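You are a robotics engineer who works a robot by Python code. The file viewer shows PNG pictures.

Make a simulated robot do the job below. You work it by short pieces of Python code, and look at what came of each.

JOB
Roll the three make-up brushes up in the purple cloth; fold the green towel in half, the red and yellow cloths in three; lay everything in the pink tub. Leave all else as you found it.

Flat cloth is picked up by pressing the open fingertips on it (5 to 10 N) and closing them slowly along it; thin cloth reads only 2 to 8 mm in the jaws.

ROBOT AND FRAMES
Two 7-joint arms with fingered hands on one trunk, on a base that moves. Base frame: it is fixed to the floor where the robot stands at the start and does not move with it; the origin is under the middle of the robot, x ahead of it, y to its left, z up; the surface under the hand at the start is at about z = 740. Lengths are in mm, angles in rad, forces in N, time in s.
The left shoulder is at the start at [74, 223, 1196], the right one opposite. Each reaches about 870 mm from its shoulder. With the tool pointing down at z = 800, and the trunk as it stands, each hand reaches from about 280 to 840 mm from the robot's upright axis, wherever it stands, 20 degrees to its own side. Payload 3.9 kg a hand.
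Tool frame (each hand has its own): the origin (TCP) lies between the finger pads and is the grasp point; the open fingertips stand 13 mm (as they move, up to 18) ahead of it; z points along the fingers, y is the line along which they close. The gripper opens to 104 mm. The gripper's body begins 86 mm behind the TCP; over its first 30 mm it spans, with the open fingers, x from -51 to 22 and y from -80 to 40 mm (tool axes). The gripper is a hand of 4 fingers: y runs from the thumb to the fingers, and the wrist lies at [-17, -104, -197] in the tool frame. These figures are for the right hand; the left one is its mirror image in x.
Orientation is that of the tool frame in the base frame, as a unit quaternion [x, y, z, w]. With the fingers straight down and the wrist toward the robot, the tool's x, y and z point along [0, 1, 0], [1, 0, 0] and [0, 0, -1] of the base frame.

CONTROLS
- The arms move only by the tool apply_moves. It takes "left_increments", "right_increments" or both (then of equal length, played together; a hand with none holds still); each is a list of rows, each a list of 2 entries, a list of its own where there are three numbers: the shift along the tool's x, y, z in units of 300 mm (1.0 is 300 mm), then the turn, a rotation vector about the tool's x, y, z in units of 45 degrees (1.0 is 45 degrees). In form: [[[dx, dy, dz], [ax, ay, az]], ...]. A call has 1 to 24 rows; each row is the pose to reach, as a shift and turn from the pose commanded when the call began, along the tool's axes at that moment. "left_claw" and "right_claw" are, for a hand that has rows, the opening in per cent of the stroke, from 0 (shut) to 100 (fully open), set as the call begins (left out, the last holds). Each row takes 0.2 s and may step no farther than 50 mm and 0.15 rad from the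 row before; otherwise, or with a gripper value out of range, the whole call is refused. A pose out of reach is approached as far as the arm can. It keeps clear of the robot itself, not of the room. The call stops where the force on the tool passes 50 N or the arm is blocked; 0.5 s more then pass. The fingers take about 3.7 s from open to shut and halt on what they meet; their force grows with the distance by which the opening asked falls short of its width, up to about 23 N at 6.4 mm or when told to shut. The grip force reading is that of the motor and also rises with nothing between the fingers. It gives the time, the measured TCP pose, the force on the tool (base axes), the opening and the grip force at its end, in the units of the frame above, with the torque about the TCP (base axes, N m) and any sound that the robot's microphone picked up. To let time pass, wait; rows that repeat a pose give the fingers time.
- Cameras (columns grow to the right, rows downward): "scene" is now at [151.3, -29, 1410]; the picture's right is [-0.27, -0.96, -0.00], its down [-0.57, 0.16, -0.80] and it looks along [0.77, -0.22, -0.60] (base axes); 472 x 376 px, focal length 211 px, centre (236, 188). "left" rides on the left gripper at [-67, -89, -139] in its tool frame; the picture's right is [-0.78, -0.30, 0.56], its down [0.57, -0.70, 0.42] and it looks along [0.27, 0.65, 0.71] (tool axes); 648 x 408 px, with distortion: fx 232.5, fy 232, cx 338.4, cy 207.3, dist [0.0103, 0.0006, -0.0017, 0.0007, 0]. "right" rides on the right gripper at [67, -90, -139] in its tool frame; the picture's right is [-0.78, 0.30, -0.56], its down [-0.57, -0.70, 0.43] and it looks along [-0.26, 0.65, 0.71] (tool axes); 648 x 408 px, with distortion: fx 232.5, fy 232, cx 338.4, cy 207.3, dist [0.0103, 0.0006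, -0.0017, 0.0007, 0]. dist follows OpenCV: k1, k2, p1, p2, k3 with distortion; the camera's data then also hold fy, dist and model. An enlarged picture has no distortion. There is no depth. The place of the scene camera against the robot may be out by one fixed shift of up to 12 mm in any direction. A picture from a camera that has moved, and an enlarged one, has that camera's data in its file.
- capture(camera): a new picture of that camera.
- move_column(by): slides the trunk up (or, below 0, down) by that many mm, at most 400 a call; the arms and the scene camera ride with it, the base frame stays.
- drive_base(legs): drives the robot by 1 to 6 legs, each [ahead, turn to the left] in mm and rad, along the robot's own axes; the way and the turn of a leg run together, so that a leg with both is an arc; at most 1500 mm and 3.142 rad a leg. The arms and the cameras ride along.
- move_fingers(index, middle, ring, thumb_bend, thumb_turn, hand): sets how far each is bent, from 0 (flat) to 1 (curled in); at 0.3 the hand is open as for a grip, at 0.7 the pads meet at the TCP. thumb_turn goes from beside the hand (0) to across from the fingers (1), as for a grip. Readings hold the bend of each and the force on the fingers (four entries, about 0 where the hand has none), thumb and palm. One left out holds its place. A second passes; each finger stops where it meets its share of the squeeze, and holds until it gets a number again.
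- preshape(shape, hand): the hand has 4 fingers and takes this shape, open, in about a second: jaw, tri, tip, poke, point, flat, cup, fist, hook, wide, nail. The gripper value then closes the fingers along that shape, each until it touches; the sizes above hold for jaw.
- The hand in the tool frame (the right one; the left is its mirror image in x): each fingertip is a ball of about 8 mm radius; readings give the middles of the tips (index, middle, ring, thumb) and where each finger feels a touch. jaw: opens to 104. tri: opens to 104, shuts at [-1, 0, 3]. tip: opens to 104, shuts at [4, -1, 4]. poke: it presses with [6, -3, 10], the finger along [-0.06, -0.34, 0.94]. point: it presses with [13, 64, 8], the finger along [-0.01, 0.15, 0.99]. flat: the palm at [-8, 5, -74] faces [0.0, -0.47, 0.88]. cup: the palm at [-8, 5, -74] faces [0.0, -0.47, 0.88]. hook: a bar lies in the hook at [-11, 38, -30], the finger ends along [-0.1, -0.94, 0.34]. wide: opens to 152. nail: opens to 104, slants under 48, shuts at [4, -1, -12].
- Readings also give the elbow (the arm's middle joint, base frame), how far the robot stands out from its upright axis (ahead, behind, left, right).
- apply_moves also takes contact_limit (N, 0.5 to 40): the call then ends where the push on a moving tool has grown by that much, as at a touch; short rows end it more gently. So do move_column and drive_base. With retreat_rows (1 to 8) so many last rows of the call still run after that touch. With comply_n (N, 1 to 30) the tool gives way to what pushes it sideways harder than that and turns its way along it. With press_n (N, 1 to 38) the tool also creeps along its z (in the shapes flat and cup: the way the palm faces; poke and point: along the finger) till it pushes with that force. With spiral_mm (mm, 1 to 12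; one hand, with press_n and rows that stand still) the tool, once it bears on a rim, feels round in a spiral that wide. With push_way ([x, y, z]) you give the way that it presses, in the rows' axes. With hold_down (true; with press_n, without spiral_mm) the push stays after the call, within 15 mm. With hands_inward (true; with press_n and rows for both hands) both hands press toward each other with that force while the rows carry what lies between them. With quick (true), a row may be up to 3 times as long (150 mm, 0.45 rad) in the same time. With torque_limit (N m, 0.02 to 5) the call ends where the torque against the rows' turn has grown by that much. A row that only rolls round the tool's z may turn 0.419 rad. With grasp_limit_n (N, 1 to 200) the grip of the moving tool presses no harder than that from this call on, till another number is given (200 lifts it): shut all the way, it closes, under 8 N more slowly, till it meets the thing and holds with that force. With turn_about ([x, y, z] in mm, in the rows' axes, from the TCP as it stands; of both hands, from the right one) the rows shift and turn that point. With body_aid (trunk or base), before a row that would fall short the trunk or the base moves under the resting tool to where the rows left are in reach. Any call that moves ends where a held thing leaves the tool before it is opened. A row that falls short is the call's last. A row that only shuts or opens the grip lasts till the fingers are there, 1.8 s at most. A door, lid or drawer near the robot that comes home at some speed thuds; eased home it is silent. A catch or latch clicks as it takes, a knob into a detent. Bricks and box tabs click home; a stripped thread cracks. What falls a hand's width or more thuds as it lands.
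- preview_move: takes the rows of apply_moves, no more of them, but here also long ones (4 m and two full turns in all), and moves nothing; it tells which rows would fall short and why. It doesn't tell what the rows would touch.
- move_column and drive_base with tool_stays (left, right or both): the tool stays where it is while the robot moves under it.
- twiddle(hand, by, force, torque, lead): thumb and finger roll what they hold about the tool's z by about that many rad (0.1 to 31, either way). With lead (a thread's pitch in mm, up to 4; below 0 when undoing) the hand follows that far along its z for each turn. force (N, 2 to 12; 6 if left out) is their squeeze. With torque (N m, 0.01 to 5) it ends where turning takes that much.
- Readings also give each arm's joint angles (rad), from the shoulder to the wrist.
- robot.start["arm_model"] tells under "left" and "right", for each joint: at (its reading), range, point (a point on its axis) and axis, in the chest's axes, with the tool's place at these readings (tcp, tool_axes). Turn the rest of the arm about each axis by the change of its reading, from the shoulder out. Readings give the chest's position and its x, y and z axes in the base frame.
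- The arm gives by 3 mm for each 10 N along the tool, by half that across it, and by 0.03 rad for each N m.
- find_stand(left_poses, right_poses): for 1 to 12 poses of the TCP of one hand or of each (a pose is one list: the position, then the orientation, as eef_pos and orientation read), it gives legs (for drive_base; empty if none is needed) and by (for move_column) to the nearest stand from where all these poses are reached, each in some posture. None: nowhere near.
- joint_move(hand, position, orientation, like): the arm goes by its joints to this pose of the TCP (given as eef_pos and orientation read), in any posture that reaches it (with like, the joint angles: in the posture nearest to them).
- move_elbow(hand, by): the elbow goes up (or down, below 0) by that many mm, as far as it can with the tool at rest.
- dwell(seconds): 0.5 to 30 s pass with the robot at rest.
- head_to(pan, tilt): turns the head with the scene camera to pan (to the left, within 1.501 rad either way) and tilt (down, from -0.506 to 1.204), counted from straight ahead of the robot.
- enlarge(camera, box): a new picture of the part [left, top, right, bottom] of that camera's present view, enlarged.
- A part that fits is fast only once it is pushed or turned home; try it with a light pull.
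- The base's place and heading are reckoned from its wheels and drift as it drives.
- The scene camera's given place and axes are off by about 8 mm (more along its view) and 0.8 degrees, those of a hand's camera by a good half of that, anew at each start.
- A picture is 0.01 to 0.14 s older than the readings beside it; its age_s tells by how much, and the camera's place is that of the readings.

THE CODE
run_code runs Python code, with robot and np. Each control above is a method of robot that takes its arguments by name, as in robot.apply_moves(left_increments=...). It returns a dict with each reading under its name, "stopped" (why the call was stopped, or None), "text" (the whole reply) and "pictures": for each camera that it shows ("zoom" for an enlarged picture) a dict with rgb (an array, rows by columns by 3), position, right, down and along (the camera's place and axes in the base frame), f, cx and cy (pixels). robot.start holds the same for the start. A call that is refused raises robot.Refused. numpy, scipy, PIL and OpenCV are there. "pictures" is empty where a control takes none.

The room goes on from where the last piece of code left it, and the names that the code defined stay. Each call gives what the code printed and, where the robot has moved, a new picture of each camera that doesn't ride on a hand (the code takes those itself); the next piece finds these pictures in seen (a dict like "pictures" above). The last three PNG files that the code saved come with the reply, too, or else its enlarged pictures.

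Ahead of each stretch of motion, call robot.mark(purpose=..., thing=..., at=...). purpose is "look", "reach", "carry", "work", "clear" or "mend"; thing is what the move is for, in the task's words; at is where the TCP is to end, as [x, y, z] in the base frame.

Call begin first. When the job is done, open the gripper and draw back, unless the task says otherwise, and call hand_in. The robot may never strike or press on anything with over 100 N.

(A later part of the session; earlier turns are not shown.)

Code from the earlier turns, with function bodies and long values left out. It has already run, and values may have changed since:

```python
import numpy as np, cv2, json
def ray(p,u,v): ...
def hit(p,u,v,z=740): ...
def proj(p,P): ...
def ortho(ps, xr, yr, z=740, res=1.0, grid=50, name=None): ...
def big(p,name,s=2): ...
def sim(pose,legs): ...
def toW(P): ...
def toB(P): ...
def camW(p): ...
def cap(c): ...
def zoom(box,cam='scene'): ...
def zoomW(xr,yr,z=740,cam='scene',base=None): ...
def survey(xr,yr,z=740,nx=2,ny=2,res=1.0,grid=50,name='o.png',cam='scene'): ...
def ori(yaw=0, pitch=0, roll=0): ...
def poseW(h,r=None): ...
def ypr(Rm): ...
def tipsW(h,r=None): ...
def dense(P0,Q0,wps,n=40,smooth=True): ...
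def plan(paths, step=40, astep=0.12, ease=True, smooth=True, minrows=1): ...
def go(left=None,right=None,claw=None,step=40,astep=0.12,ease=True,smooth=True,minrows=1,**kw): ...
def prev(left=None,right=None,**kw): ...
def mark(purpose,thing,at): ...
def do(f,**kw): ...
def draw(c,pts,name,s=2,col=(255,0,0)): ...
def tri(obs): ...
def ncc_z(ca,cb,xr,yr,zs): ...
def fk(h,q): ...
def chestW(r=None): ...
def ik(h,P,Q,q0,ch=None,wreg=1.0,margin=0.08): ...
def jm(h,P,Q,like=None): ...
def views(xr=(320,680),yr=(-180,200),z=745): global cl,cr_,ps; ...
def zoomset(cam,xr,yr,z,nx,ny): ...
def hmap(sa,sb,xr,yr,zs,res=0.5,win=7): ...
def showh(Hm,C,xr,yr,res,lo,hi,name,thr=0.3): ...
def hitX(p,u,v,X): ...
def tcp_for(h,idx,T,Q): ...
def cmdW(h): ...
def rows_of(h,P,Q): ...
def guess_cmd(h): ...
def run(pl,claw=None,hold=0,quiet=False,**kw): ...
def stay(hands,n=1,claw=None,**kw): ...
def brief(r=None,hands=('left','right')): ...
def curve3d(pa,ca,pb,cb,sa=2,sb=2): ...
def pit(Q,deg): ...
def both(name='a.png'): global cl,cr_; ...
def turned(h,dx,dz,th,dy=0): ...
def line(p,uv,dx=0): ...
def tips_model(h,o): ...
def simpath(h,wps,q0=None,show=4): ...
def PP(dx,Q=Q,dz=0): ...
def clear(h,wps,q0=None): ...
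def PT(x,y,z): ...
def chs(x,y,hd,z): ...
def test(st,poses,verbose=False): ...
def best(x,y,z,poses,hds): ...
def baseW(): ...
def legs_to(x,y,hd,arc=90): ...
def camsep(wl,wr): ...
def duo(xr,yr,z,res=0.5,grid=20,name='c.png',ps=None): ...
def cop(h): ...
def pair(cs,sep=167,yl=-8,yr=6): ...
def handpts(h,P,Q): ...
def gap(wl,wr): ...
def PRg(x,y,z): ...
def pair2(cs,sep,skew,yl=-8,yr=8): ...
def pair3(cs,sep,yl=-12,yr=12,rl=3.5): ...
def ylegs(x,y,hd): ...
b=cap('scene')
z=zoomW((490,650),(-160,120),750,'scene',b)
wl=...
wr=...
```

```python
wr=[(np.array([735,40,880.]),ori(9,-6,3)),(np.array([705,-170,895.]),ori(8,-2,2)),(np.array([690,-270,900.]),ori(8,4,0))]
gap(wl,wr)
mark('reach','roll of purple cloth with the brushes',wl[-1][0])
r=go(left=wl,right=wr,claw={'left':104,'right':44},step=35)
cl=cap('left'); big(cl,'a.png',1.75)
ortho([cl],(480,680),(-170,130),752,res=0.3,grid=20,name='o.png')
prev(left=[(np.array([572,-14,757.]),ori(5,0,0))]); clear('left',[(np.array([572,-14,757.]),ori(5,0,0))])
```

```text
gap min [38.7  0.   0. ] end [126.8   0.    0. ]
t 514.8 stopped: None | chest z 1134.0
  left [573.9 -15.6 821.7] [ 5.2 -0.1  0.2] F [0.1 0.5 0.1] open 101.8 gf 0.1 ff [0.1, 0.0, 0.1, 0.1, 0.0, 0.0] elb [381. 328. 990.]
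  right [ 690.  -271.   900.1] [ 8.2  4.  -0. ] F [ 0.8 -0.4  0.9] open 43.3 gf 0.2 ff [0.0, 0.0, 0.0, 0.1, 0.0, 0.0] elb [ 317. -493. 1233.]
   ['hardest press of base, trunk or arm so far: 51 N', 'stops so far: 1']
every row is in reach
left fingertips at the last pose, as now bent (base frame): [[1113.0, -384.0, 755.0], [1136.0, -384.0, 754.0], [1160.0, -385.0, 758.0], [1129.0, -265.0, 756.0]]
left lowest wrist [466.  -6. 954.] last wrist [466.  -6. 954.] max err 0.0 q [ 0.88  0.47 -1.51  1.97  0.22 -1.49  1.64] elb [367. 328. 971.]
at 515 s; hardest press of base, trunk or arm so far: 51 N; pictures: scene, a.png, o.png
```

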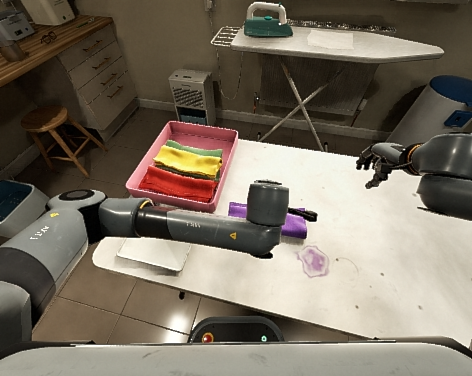

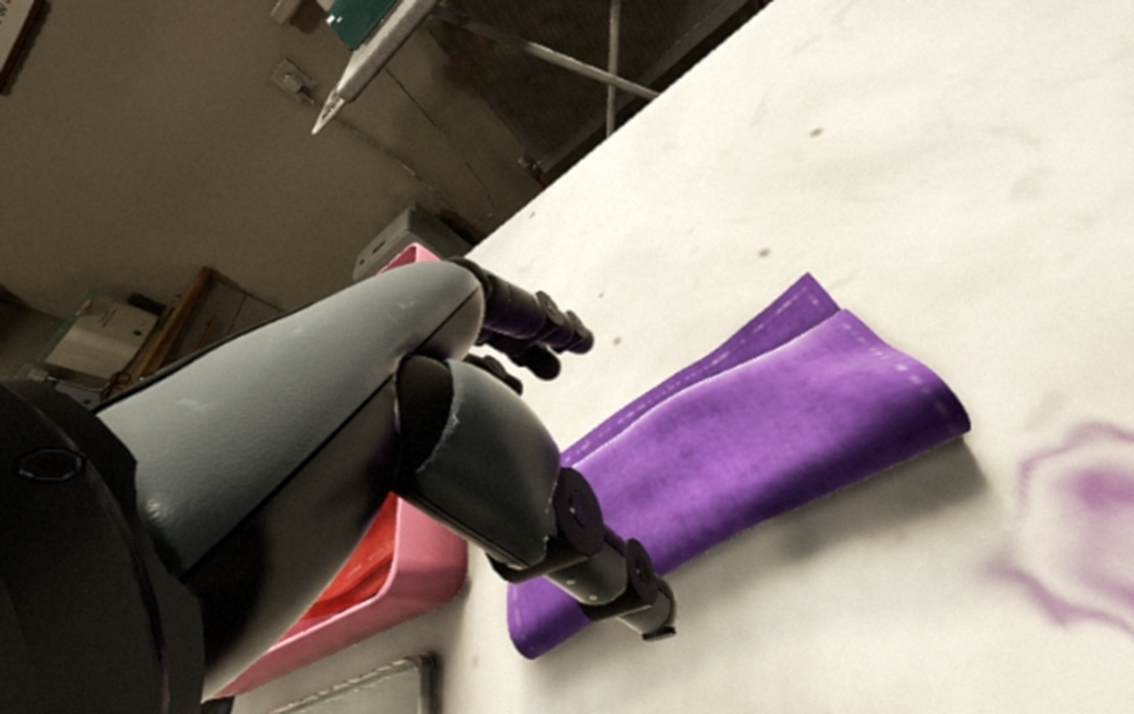

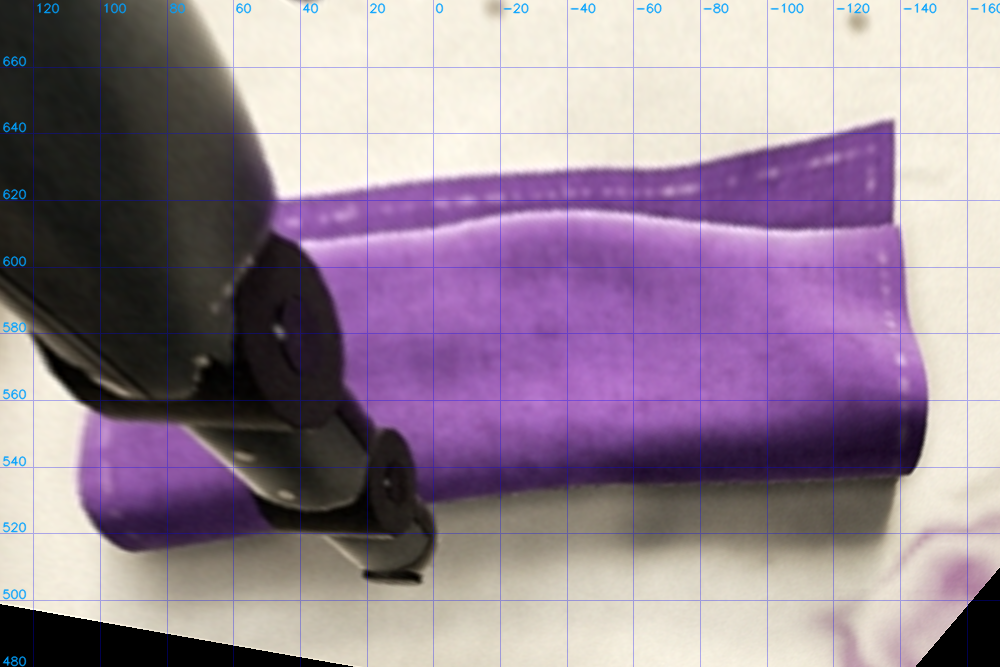

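```python
mark('reach','roll of purple cloth with the brushes',(569,-23,755))
r=go(left=[(np.array([570,-22,790.]),ori(5,0,0)),(np.array([569,-23,760.]),ori(5,0.5,0))],claw=95,step=16)
r=stay(('left',),6,press_n=5)
print(tipsW('left').round(1))
cl=cap('left'); big(cl,'a.png',1.75)
cr_=cap('right'); big(cr_,'b.png',1.75)
```

```text
t 516.1 stopped: None | chest z 1134.5
  left [568.6 -22.8 760.1] [ 4.8  0.3 -0.3] F [0.2 0.6 0.3] open 92.6 gf 0.0 ff [0.0, 0.0, 0.1, 0.1, 0.0, 0.0] elb [369. 322. 971.]
   ['hardest press of base, trunk or arm so far: 51 N', 'stops so far: 1']
t 517.8 stopped: None | chest z 1134.5
  left [568.9 -22.7 749.8] [ 5.   0.8 -0.2] F [0.4 0.  2.1] open 92.5 gf 0.1 ff [0.0, 0.0, 0.0, 0.0, 0.1, 0.0] elb [366. 321. 967.]
   ['hardest press of base, trunk or arm so far: 51 N', 'stops so far: 1']
[[622.8 -30.4 746.5]
 [622.8  -7.8 746. ]
 [620.7  17.1 750.2]
 [513.3 -27.8 747.3]]
at 518 s; hardest press of base, trunk or arm so far: 51 N; pictures: scene, a.png, b.png
```

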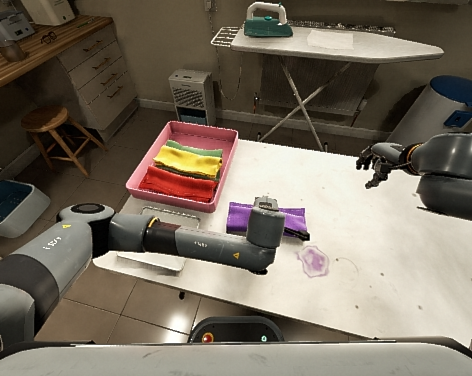

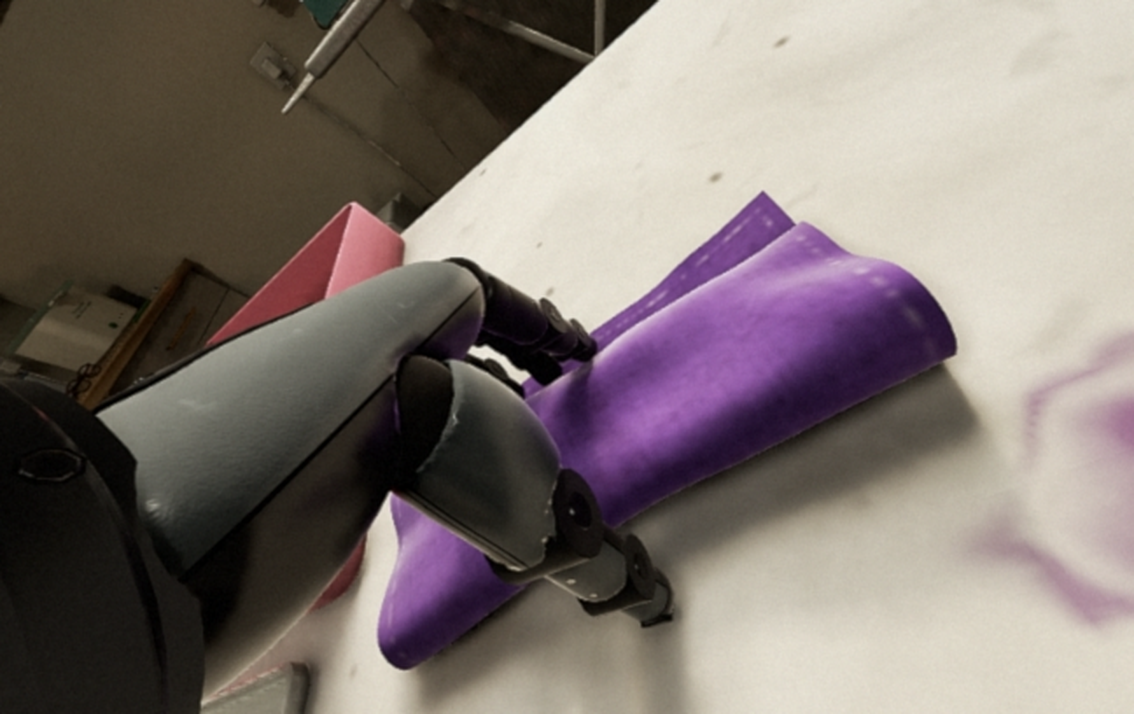

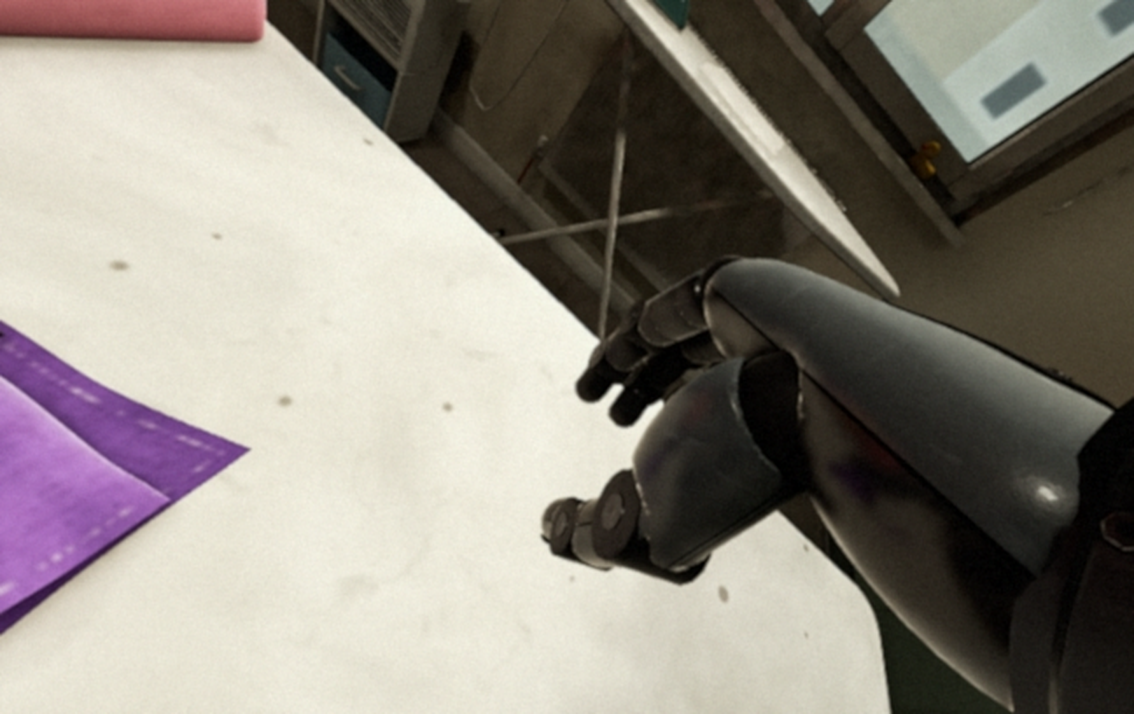

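```python
mark('work','roll of purple cloth with the brushes',(569,-23,752))
r=stay(('left',),2,press_n=5)
r=stay(('left',),1,claw=52,press_n=5,grasp_limit_n=12)
print(tipsW('left').round(1))
cl=cap('left'); big(cl,'a.png',1.75)
z=zoomW((490,650),(-160,120),750,'scene',cap('scene')); big(z,'b.png',2)
```

```text
t 518.5 stopped: None | chest z 1134.6
  left [568.9 -22.9 749.6] [ 5.2  1.  -0.2] F [-0.7  0.5  5.4] open 91.8 gf 0.0 ff [0.1, 0.1, 0.0, 0.1, 0.1, 0.1] elb [366. 319. 966.]
   ['hardest press of base, trunk or arm so far: 51 N', 'stops so far: 1']
t 520.5 stopped: None | chest z 1134.5
  left [568.9 -23.6 750.3] [ 5.1  0.5 -0.3] F [0.9 0.2 4.5] open 36.6 gf 2.6 ff [0.0, 0.1, 0.1, 0.0, 2.7, 0.0] elb [366. 319. 966.]
   ['hardest press of base, trunk or arm so far: 51 N', 'stops so far: 1']
[[592.6 -31.3 747.8]
 [595.6 -10.  747. ]
 [588.9   9.  749.8]
 [544.8 -25.6 748.6]]
at 521 s; hardest press of base, trunk or arm so far: 51 N; pictures: scene, a.png, b.png
```

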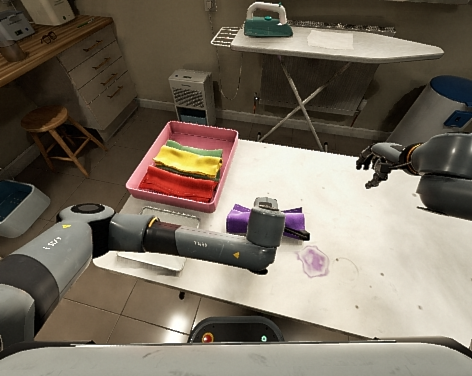

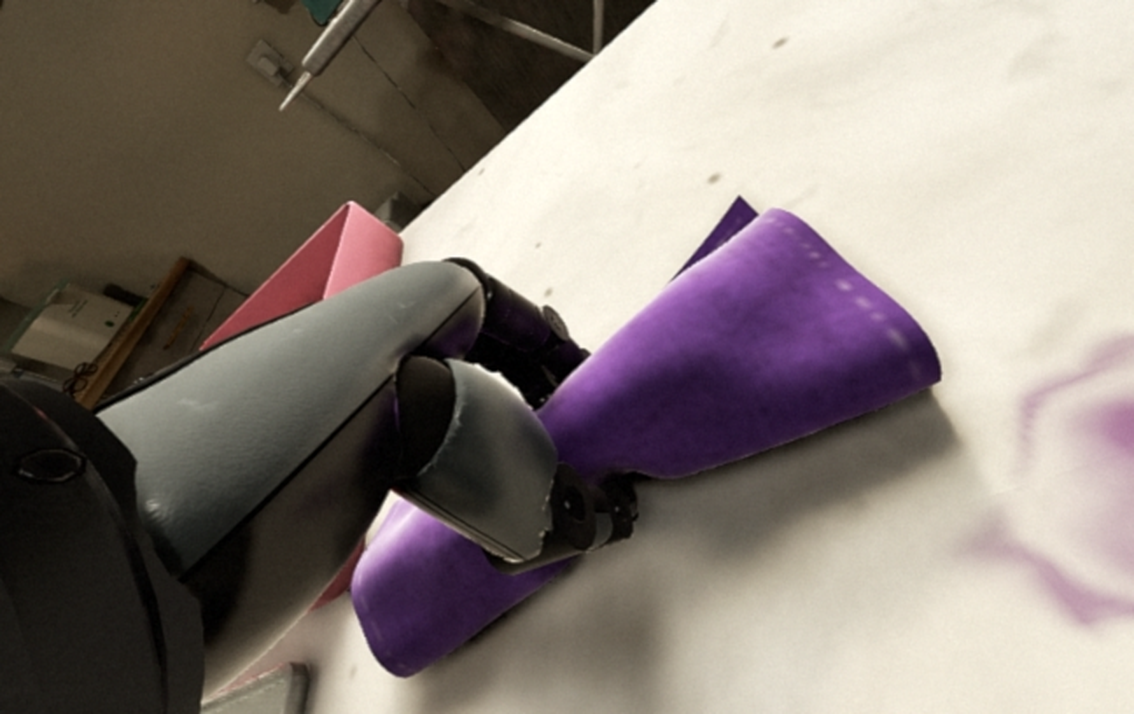

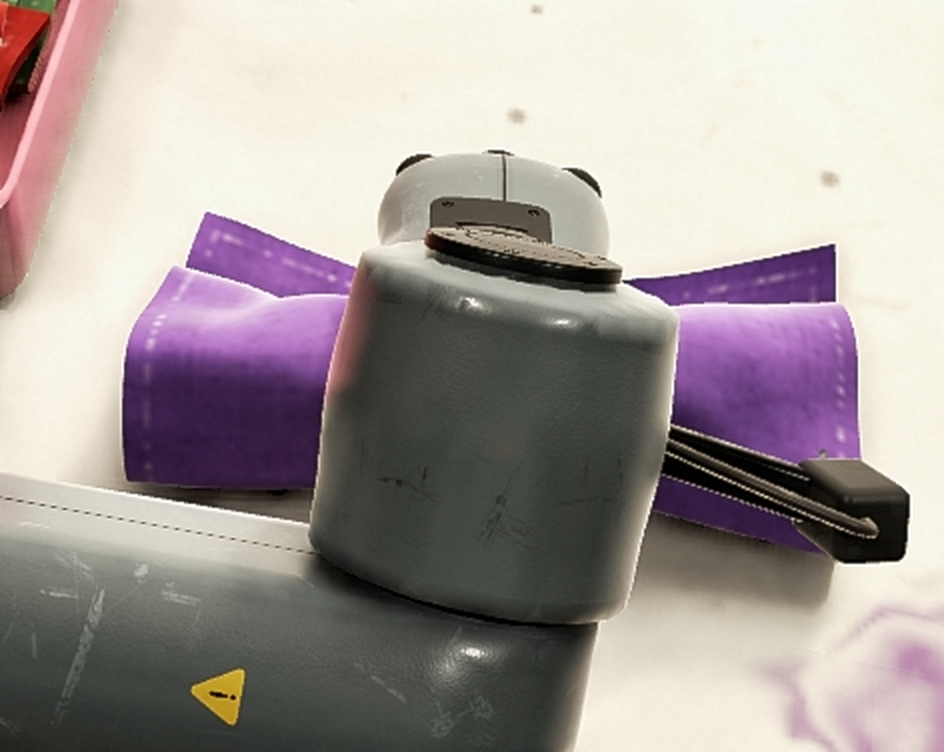

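```python
r=stay(('left',),1,claw=0,press_n=4,grasp_limit_n=12)
print(tipsW('left').round(1))
P,Q=poseW('left')
mark('carry','roll of purple cloth with the brushes',P+[0,0,35])
r=go(left=[(P+[0,0,35],Q)],step=9)
cl=cap('left'); big(cl,'a.png',1.75)
cr_=cap('right'); big(cr_,'c.png',1.75)
z=zoomW((490,650),(-160,120),770,'scene',cap('scene')); big(z,'b.png',2)
```

```text
t 522.0 stopped: None | chest z 1134.5
  left [569.1 -22.3 749.9] [ 5.1  0.6 -0.3] F [0.5 0.1 1.6] open 24.0 gf 11.7 ff [0.1, 0.1, 0.0, 0.1, 0.0, 0.0] elb [367. 321. 966.]
   ['hardest press of base, trunk or arm so far: 51 N', 'stops so far: 1']
[[585.4 -27.5 746.9]
 [585.9 -10.5 746.5]
 [583.5  10.1 748.2]
 [553.  -24.3 748. ]]
t 523.4 stopped: None | chest z 1134.5
  left [568.8 -22.5 783.8] [ 5.2  0.5 -0.3] F [ 0.   0.5 -0.5] open 18.1 gf 12.1 ff [0.0, 0.1, 0.1, 0.0, 0.0, 0.0] elb [371. 322. 973.]
   ['hardest press of base, trunk or arm so far: 51 N', 'stops so far: 1']
at 524 s; hardest press of base, trunk or arm so far: 51 N; pictures: scene, a.png, c.png, b.png
```

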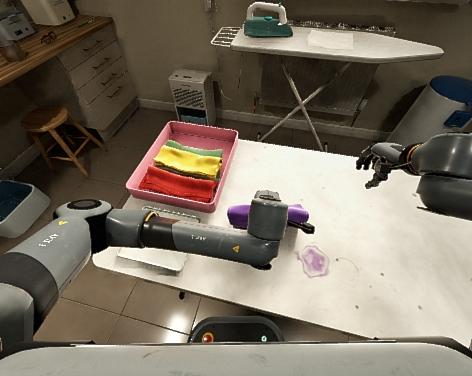

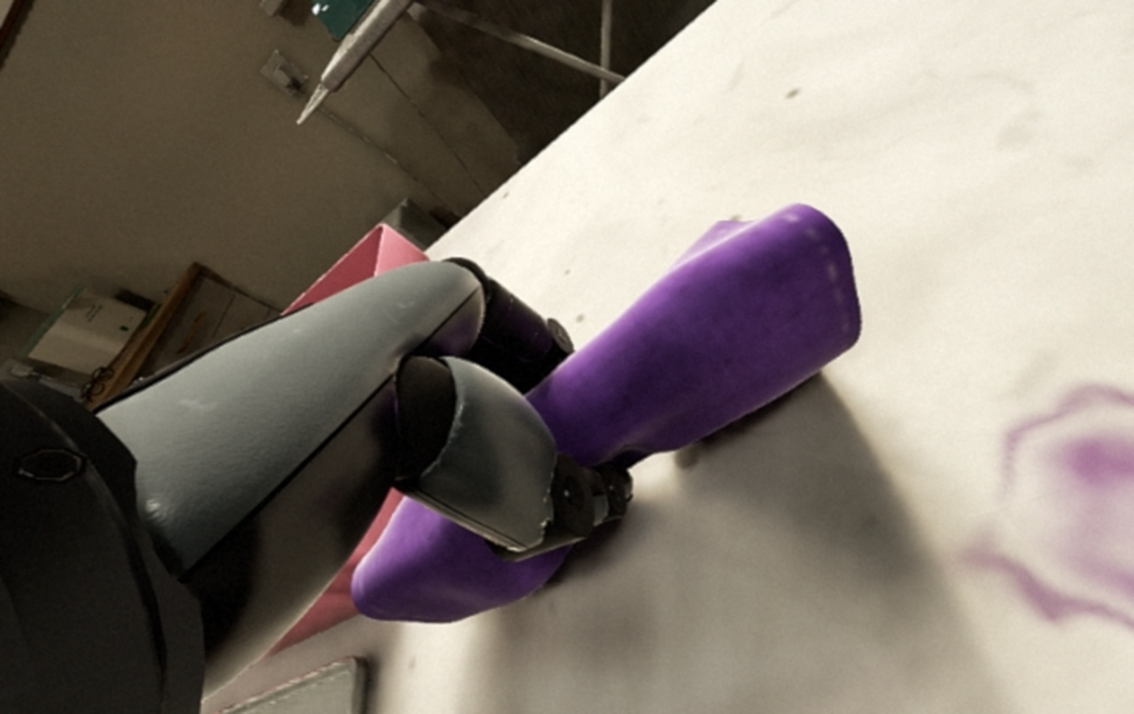

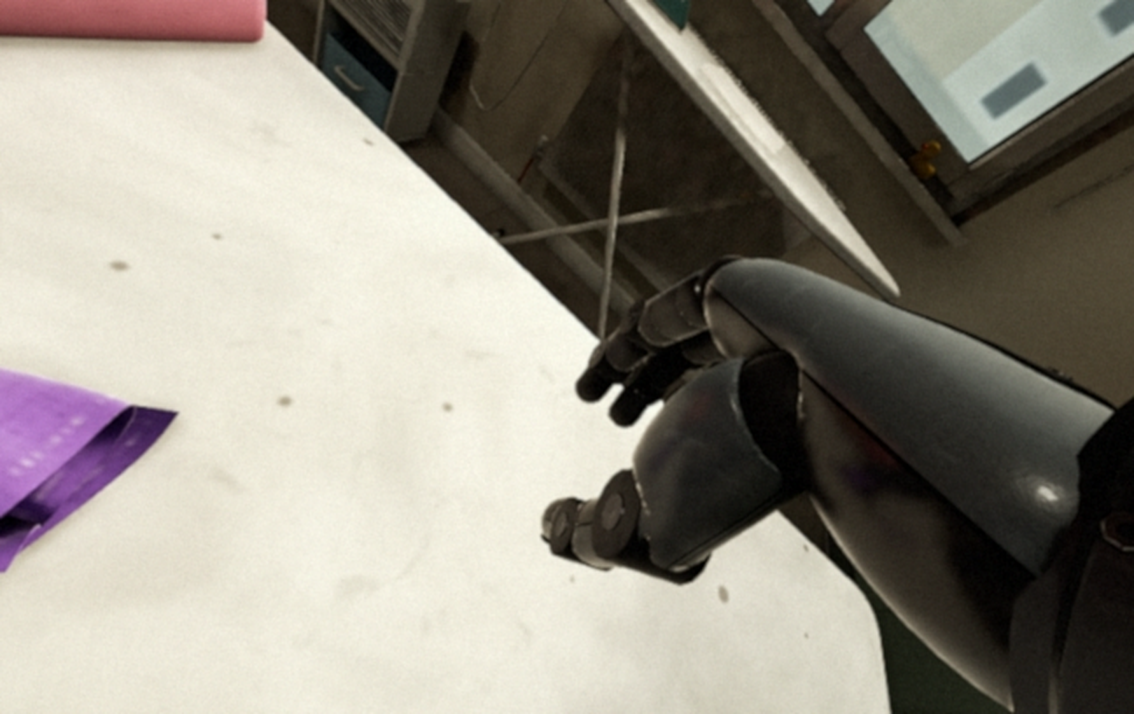

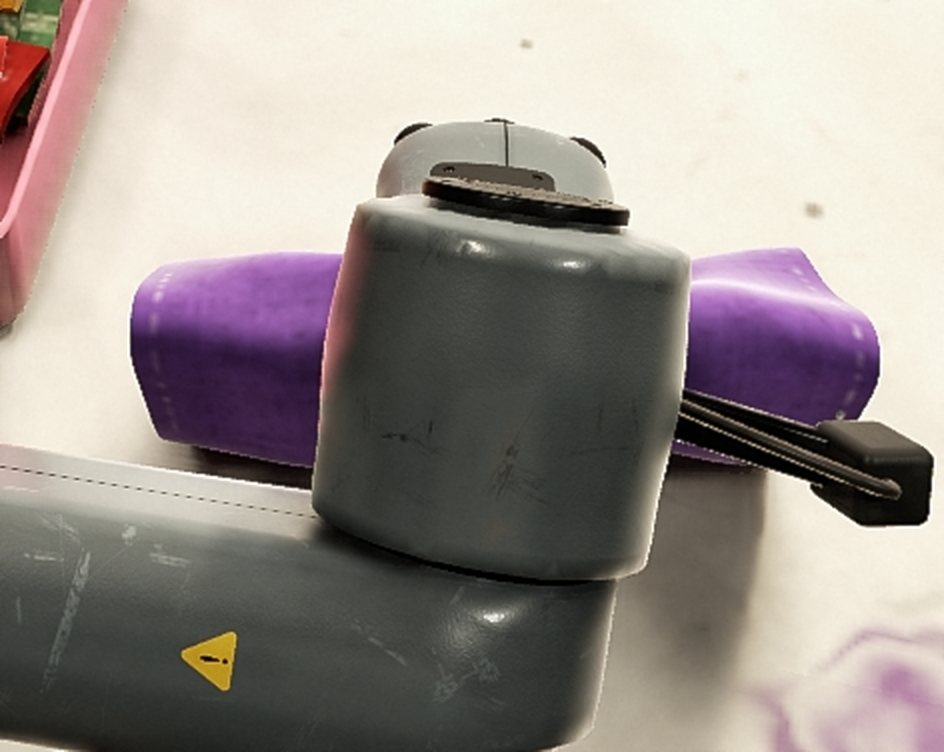

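```python
wl=[(np.array([575,-21,825.]),ori(5,0,0)),(np.array([625,-10,868.]),ori(4,0,0)),(np.array([700,5,880.]),ori(2,0,0))]
prev(left=wl)
mark('carry','roll of purple cloth with the brushes',wl[-1][0])
r=go(left=wl,step=16)
cl=cap('left'); big(cl,'a.png',1.75)
cr_=cap('right'); 
u,v=proj(cr_,np.array([700,-60,860.])); print(u,v)
u=int(np.clip(u,100,548));v=int(np.clip(v,70,338))
big(zoom([u-100,v-70,u+100,v+70],'right'),'c.png',1.75)
z=zoomW((630,770),(-140,140),860,'scene',cap('scene')); big(z,'b.png',2)
```

```text
every row is in reach
left fingertips at the last pose, as now bent (base frame): [[1120.0, -468.0, 878.0], [1138.0, -470.0, 878.0], [1158.0, -470.0, 880.0], [1129.0, -437.0, 879.0]]
t 527.4 stopped: None | chest z 1134.2
  left [699.9   3.9 880.6] [ 2.  -0.   0.3] F [ 0.4  0.7 -0.5] open 18.0 gf 12.5 ff [0.0, 0.0, 0.0, 0.0, 0.1, 0.1] elb [ 414.  314. 1037.]
   ['hardest press of base, trunk or arm so far: 51 N', 'stops so far: 1']
104.77139337560368 83.14740530808969
at 529 s; hardest press of base, trunk or arm so far: 51 N; pictures: scene, a.png, c.png, b.png
```

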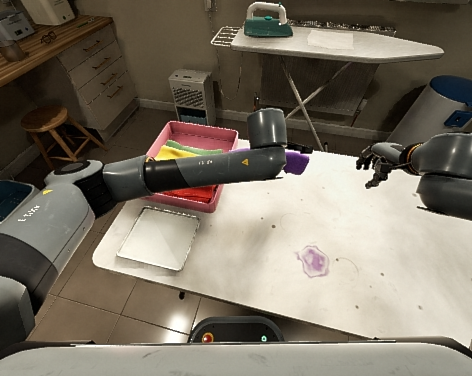

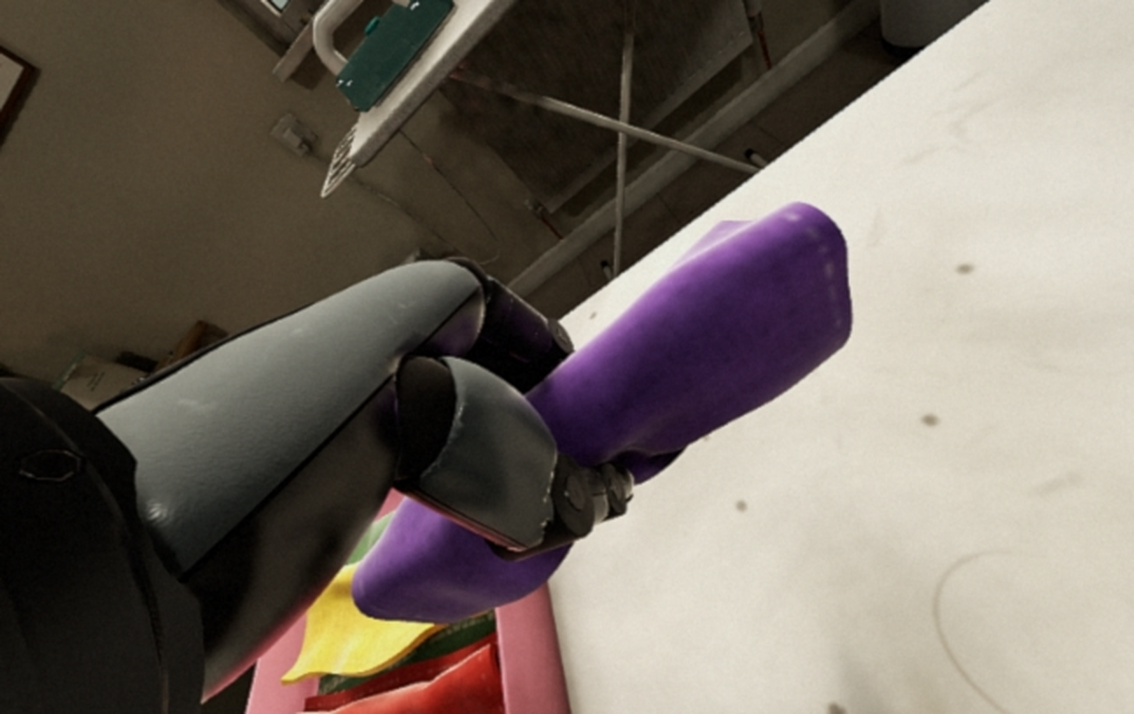

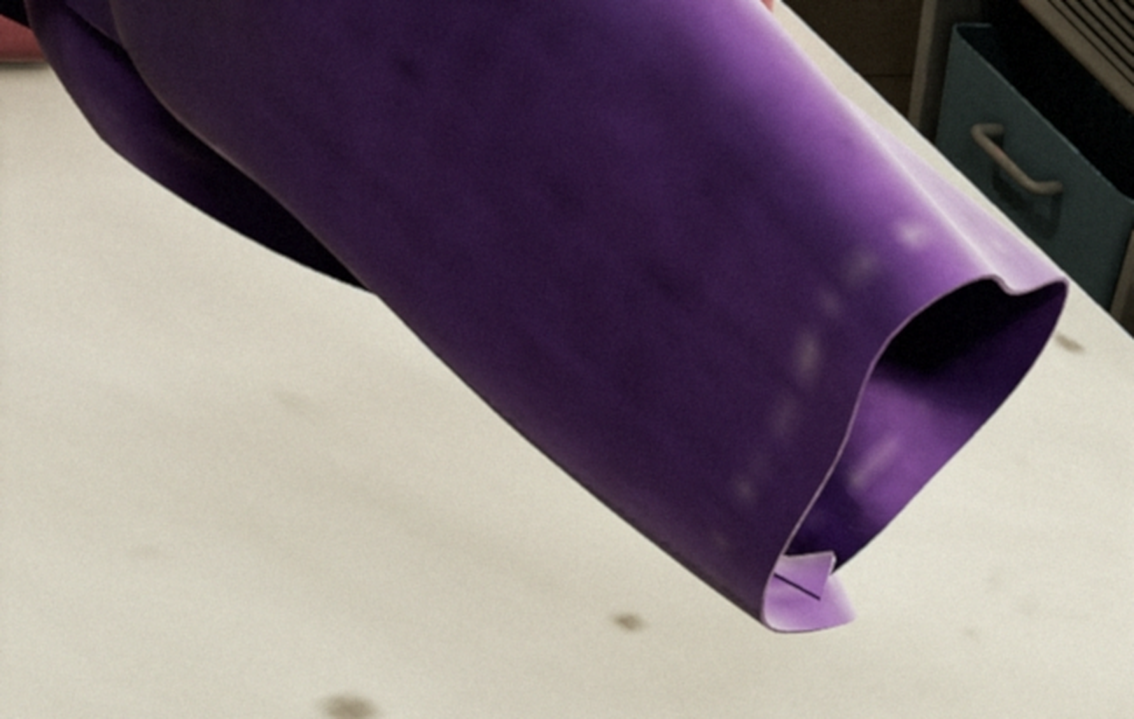

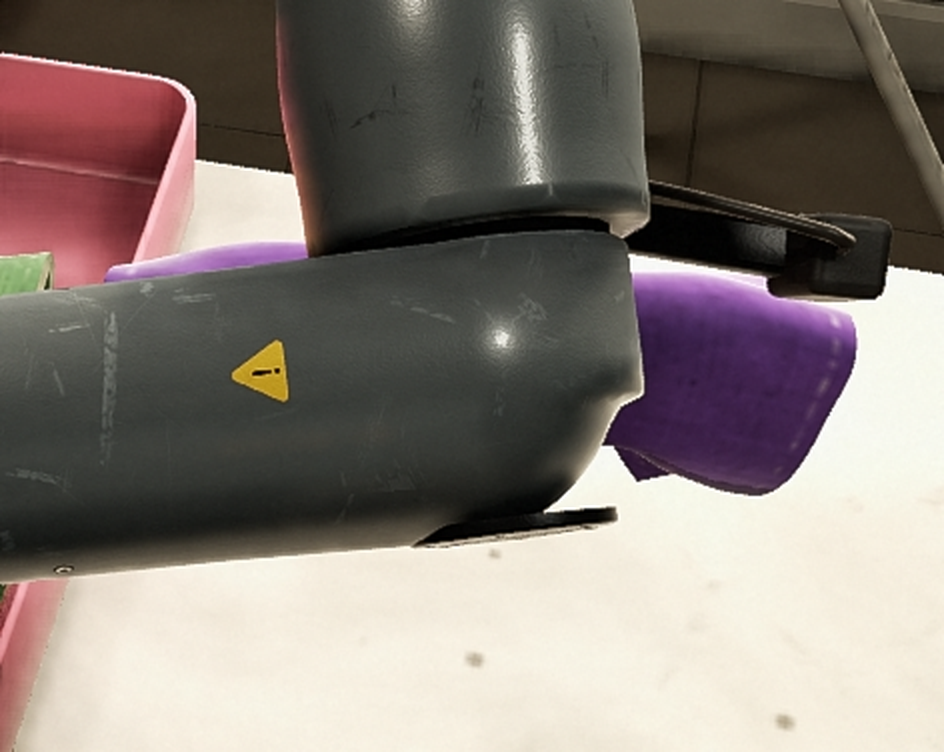

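```python
big(cr_,'a.png',1.75)
zr=zoom([0,0,200,160],'right'); big(zr,'c.png',1.75)
print(z['position'],cr_['position'])
for zz in (800,820,840,860): print(zz,hit(z,638/2,480/2,zz).round(),hit(z,770/2,490/2,zz).round())
```

```text
[ 260.66664599    3.22174926 1318.4       ] [ 582.9202305  -219.33468688 1033.3       ]
800 [712. -59. 800.] [ 718. -104.  800.]
820 [695. -57. 820.] [ 700. -100.  820.]
840 [677. -54. 840.] [682. -95. 840.]
860 [660. -52. 860.] [665. -91. 860.]
at 529 s; hardest press of base, trunk or arm so far: 51 N; pictures: a.png, c.png
```

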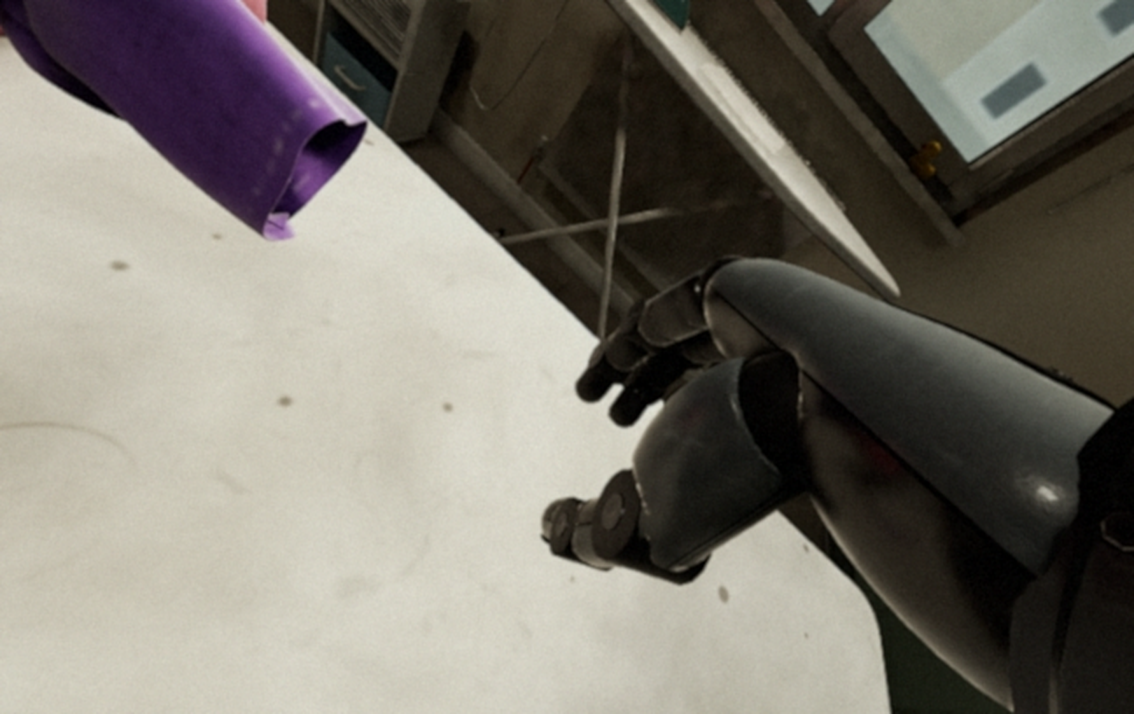

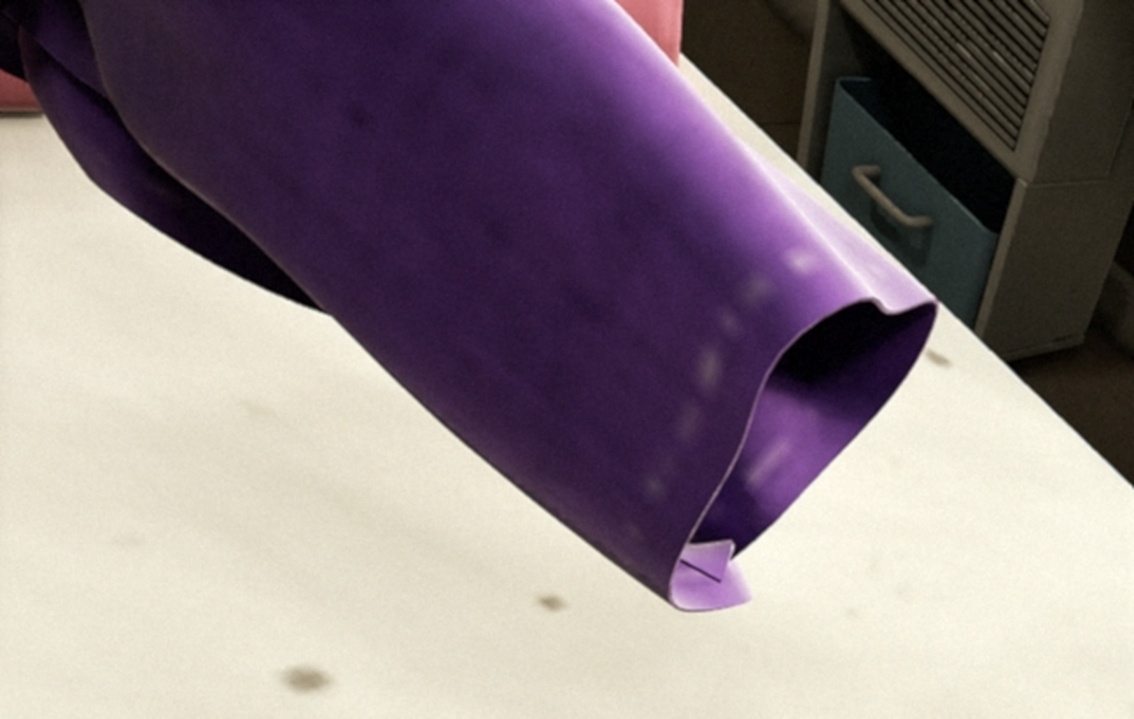

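```python
wl=[(np.array([770,70,902.]),ori(0,2,0)),(np.array([835,220,902.]),ori(-2,5,0)),(np.array([860,284,885.]),ori(-3,7,0)),(np.array([864,286,850.]),ori(-3,7,0))]
w2=[(np.array([864,286,815.]),ori(-3,7,0)),(np.array([852,286,790.]),ori(-3,4,0)),(np.array([838,286,772.]),ori(-3,1,0)),(np.array([850,286,774.]),ori(-3,1,0))]
prev(left=wl+w2); clear('left',wl); clear('left',wl+w2[:1]); clear('left',wl+w2)
```

```text
every row is in reach
left fingertips at the last pose, as now bent (base frame): [[1379.0, -651.0, 771.0], [1398.0, -655.0, 771.0], [1418.0, -657.0, 773.0], [1392.0, -622.0, 771.0]]
left lowest wrist [ 737.  309. 1032.] last wrist [ 737.  309. 1032.] max err 0.0 q [ 1.09  0.66 -1.08  1.13  0.91 -0.76  0.54] elb [ 392.  369. 1057.]
left lowest wrist [737. 309. 997.] last wrist [737. 309. 997.] max err 0.0 q [ 1.06  0.62 -1.1   1.06  0.89 -0.69  0.54] elb [ 392.  359. 1043.]
left lowest wrist [743. 308. 969.] last wrist [743. 308. 969.] max err 0.0 q [ 1.07  0.55 -1.13  0.95  0.98 -0.73  0.45] elb [ 399.  343. 1036.]
at 529 s; hardest press of base, trunk or arm so far: 51 N; pictures: scene
```

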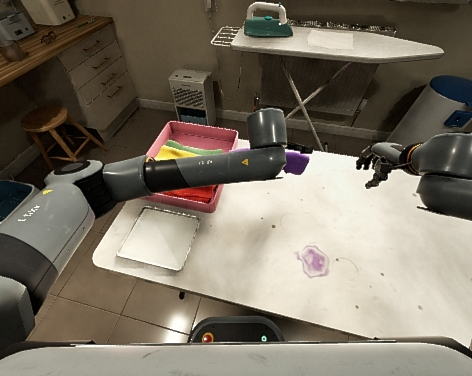

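```python
wl=[(np.array([770,70,902.]),ori(0,1,0)),(np.array([838,220,903.]),ori(-2,2,0)),(np.array([860,284,885.]),ori(-3,2,0)),(np.array([864,286,845.]),ori(-3,2,0))]
mark('carry','roll of purple cloth with the brushes',wl[-1][0])
r=go(left=wl,step=22)
cl=cap('left'); big(cl,'a.png',1.75)
z=zoomW((740,930),(130,450),800,'scene',cap('scene')); big(z,'b.png',2)
cr_=cap('right'); big(cr_,'c.png',1.75)
```

```text
t 533.4 stopped: None | chest z 1134.2
  left [865.3 285.8 843.7] [-3.4  2.2 -0.3] F [ 0.4  0.2 -1.1] open 18.0 gf 11.9 ff [0.1, 0.0, 0.0, 0.0, 0.0, 0.1] elb [ 405.  350. 1061.]
   ['hardest press of base, trunk or arm so far: 51 N', 'stops so far: 1']
at 534 s; hardest press of base, trunk or arm so far: 51 N; pictures: scene, a.png, b.png, c.png
```

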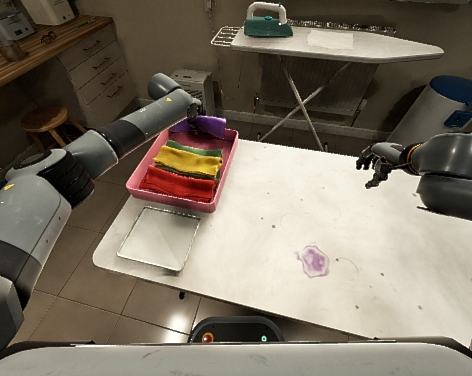

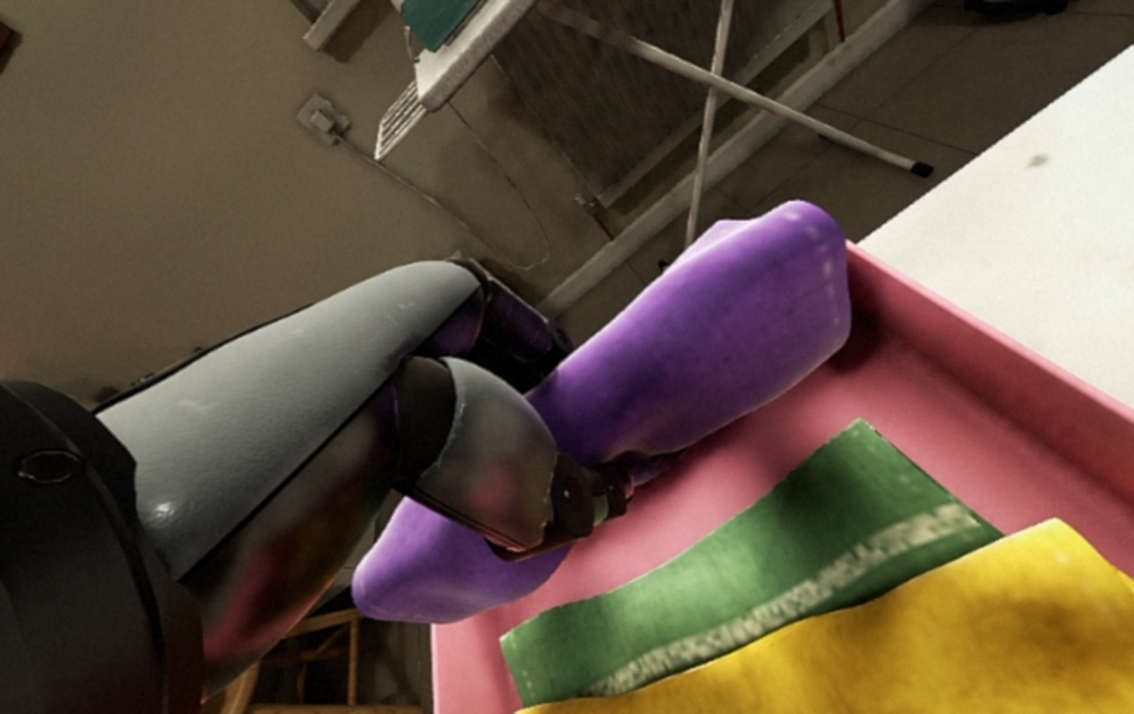

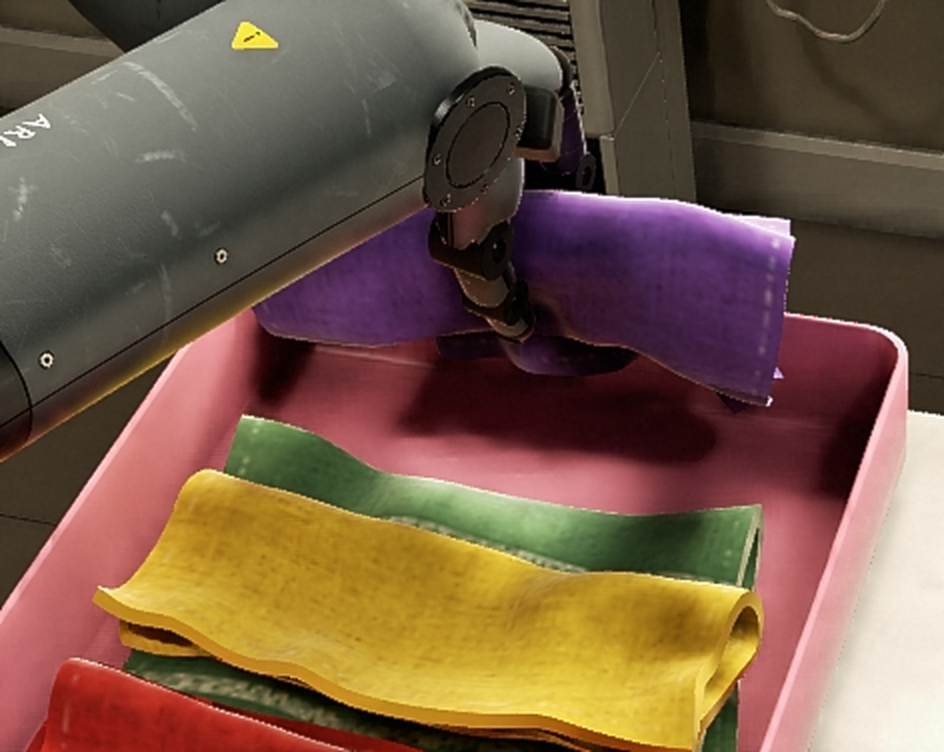

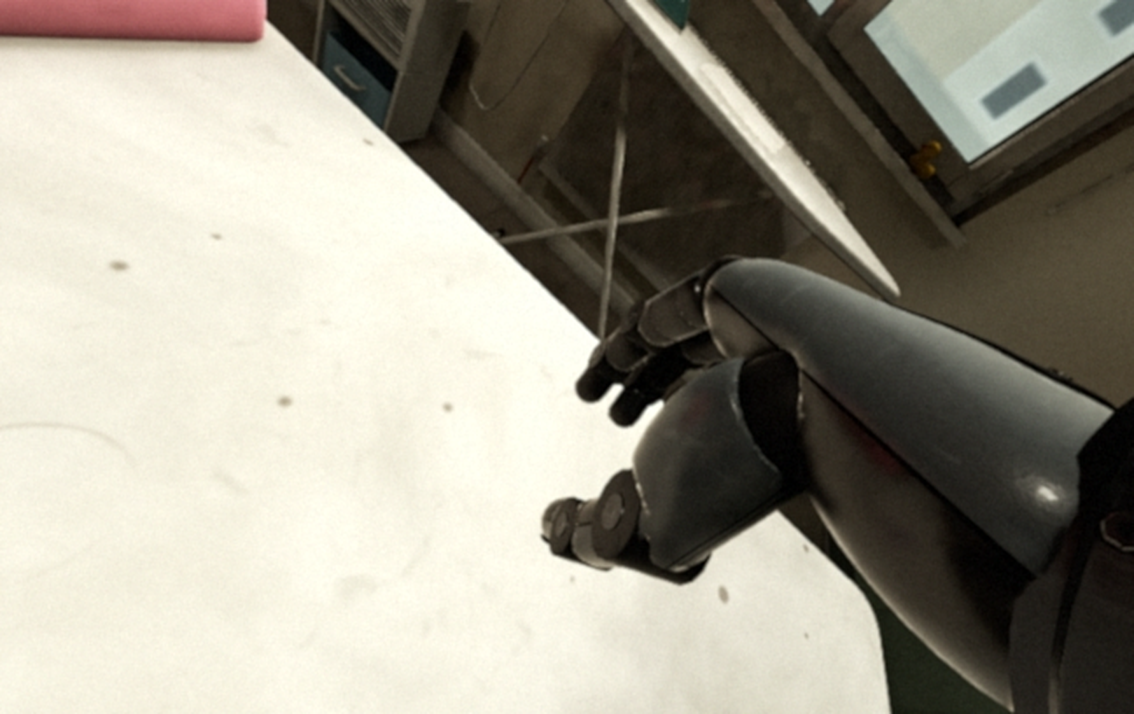

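```python
wl=[(np.array([864,286,812.]),ori(-3,1,0)),(np.array([855,286,791.]),ori(-3,0,0)),(np.array([842,286,775.]),ori(-3,-2,0))]
mark('carry','roll of purple cloth with the brushes',wl[-1][0])
r=go(left=wl,step=10,contact_limit=5)
cl=cap('left'); big(cl,'a.png',1.75)
z=zoomW((740,930),(130,450),780,'scene',cap('scene')); big(z,'b.png',2)
```

```text
t 537.2 stopped: None | chest z 1134.0
  left [842.1 285.4 775. ] [-2.8 -2.  -0. ] F [ 0.2  0.1 -0.4] open 18.0 gf 12.0 ff [0.0, 0.0, 0.0, 0.0, 0.1, 0.0] elb [ 400.  341. 1036.]
   ['hardest press of base, trunk or arm so far: 51 N', 'stops so far: 1']
at 538 s; hardest press of base, trunk or arm so far: 51 N; pictures: scene, a.png, b.png
```

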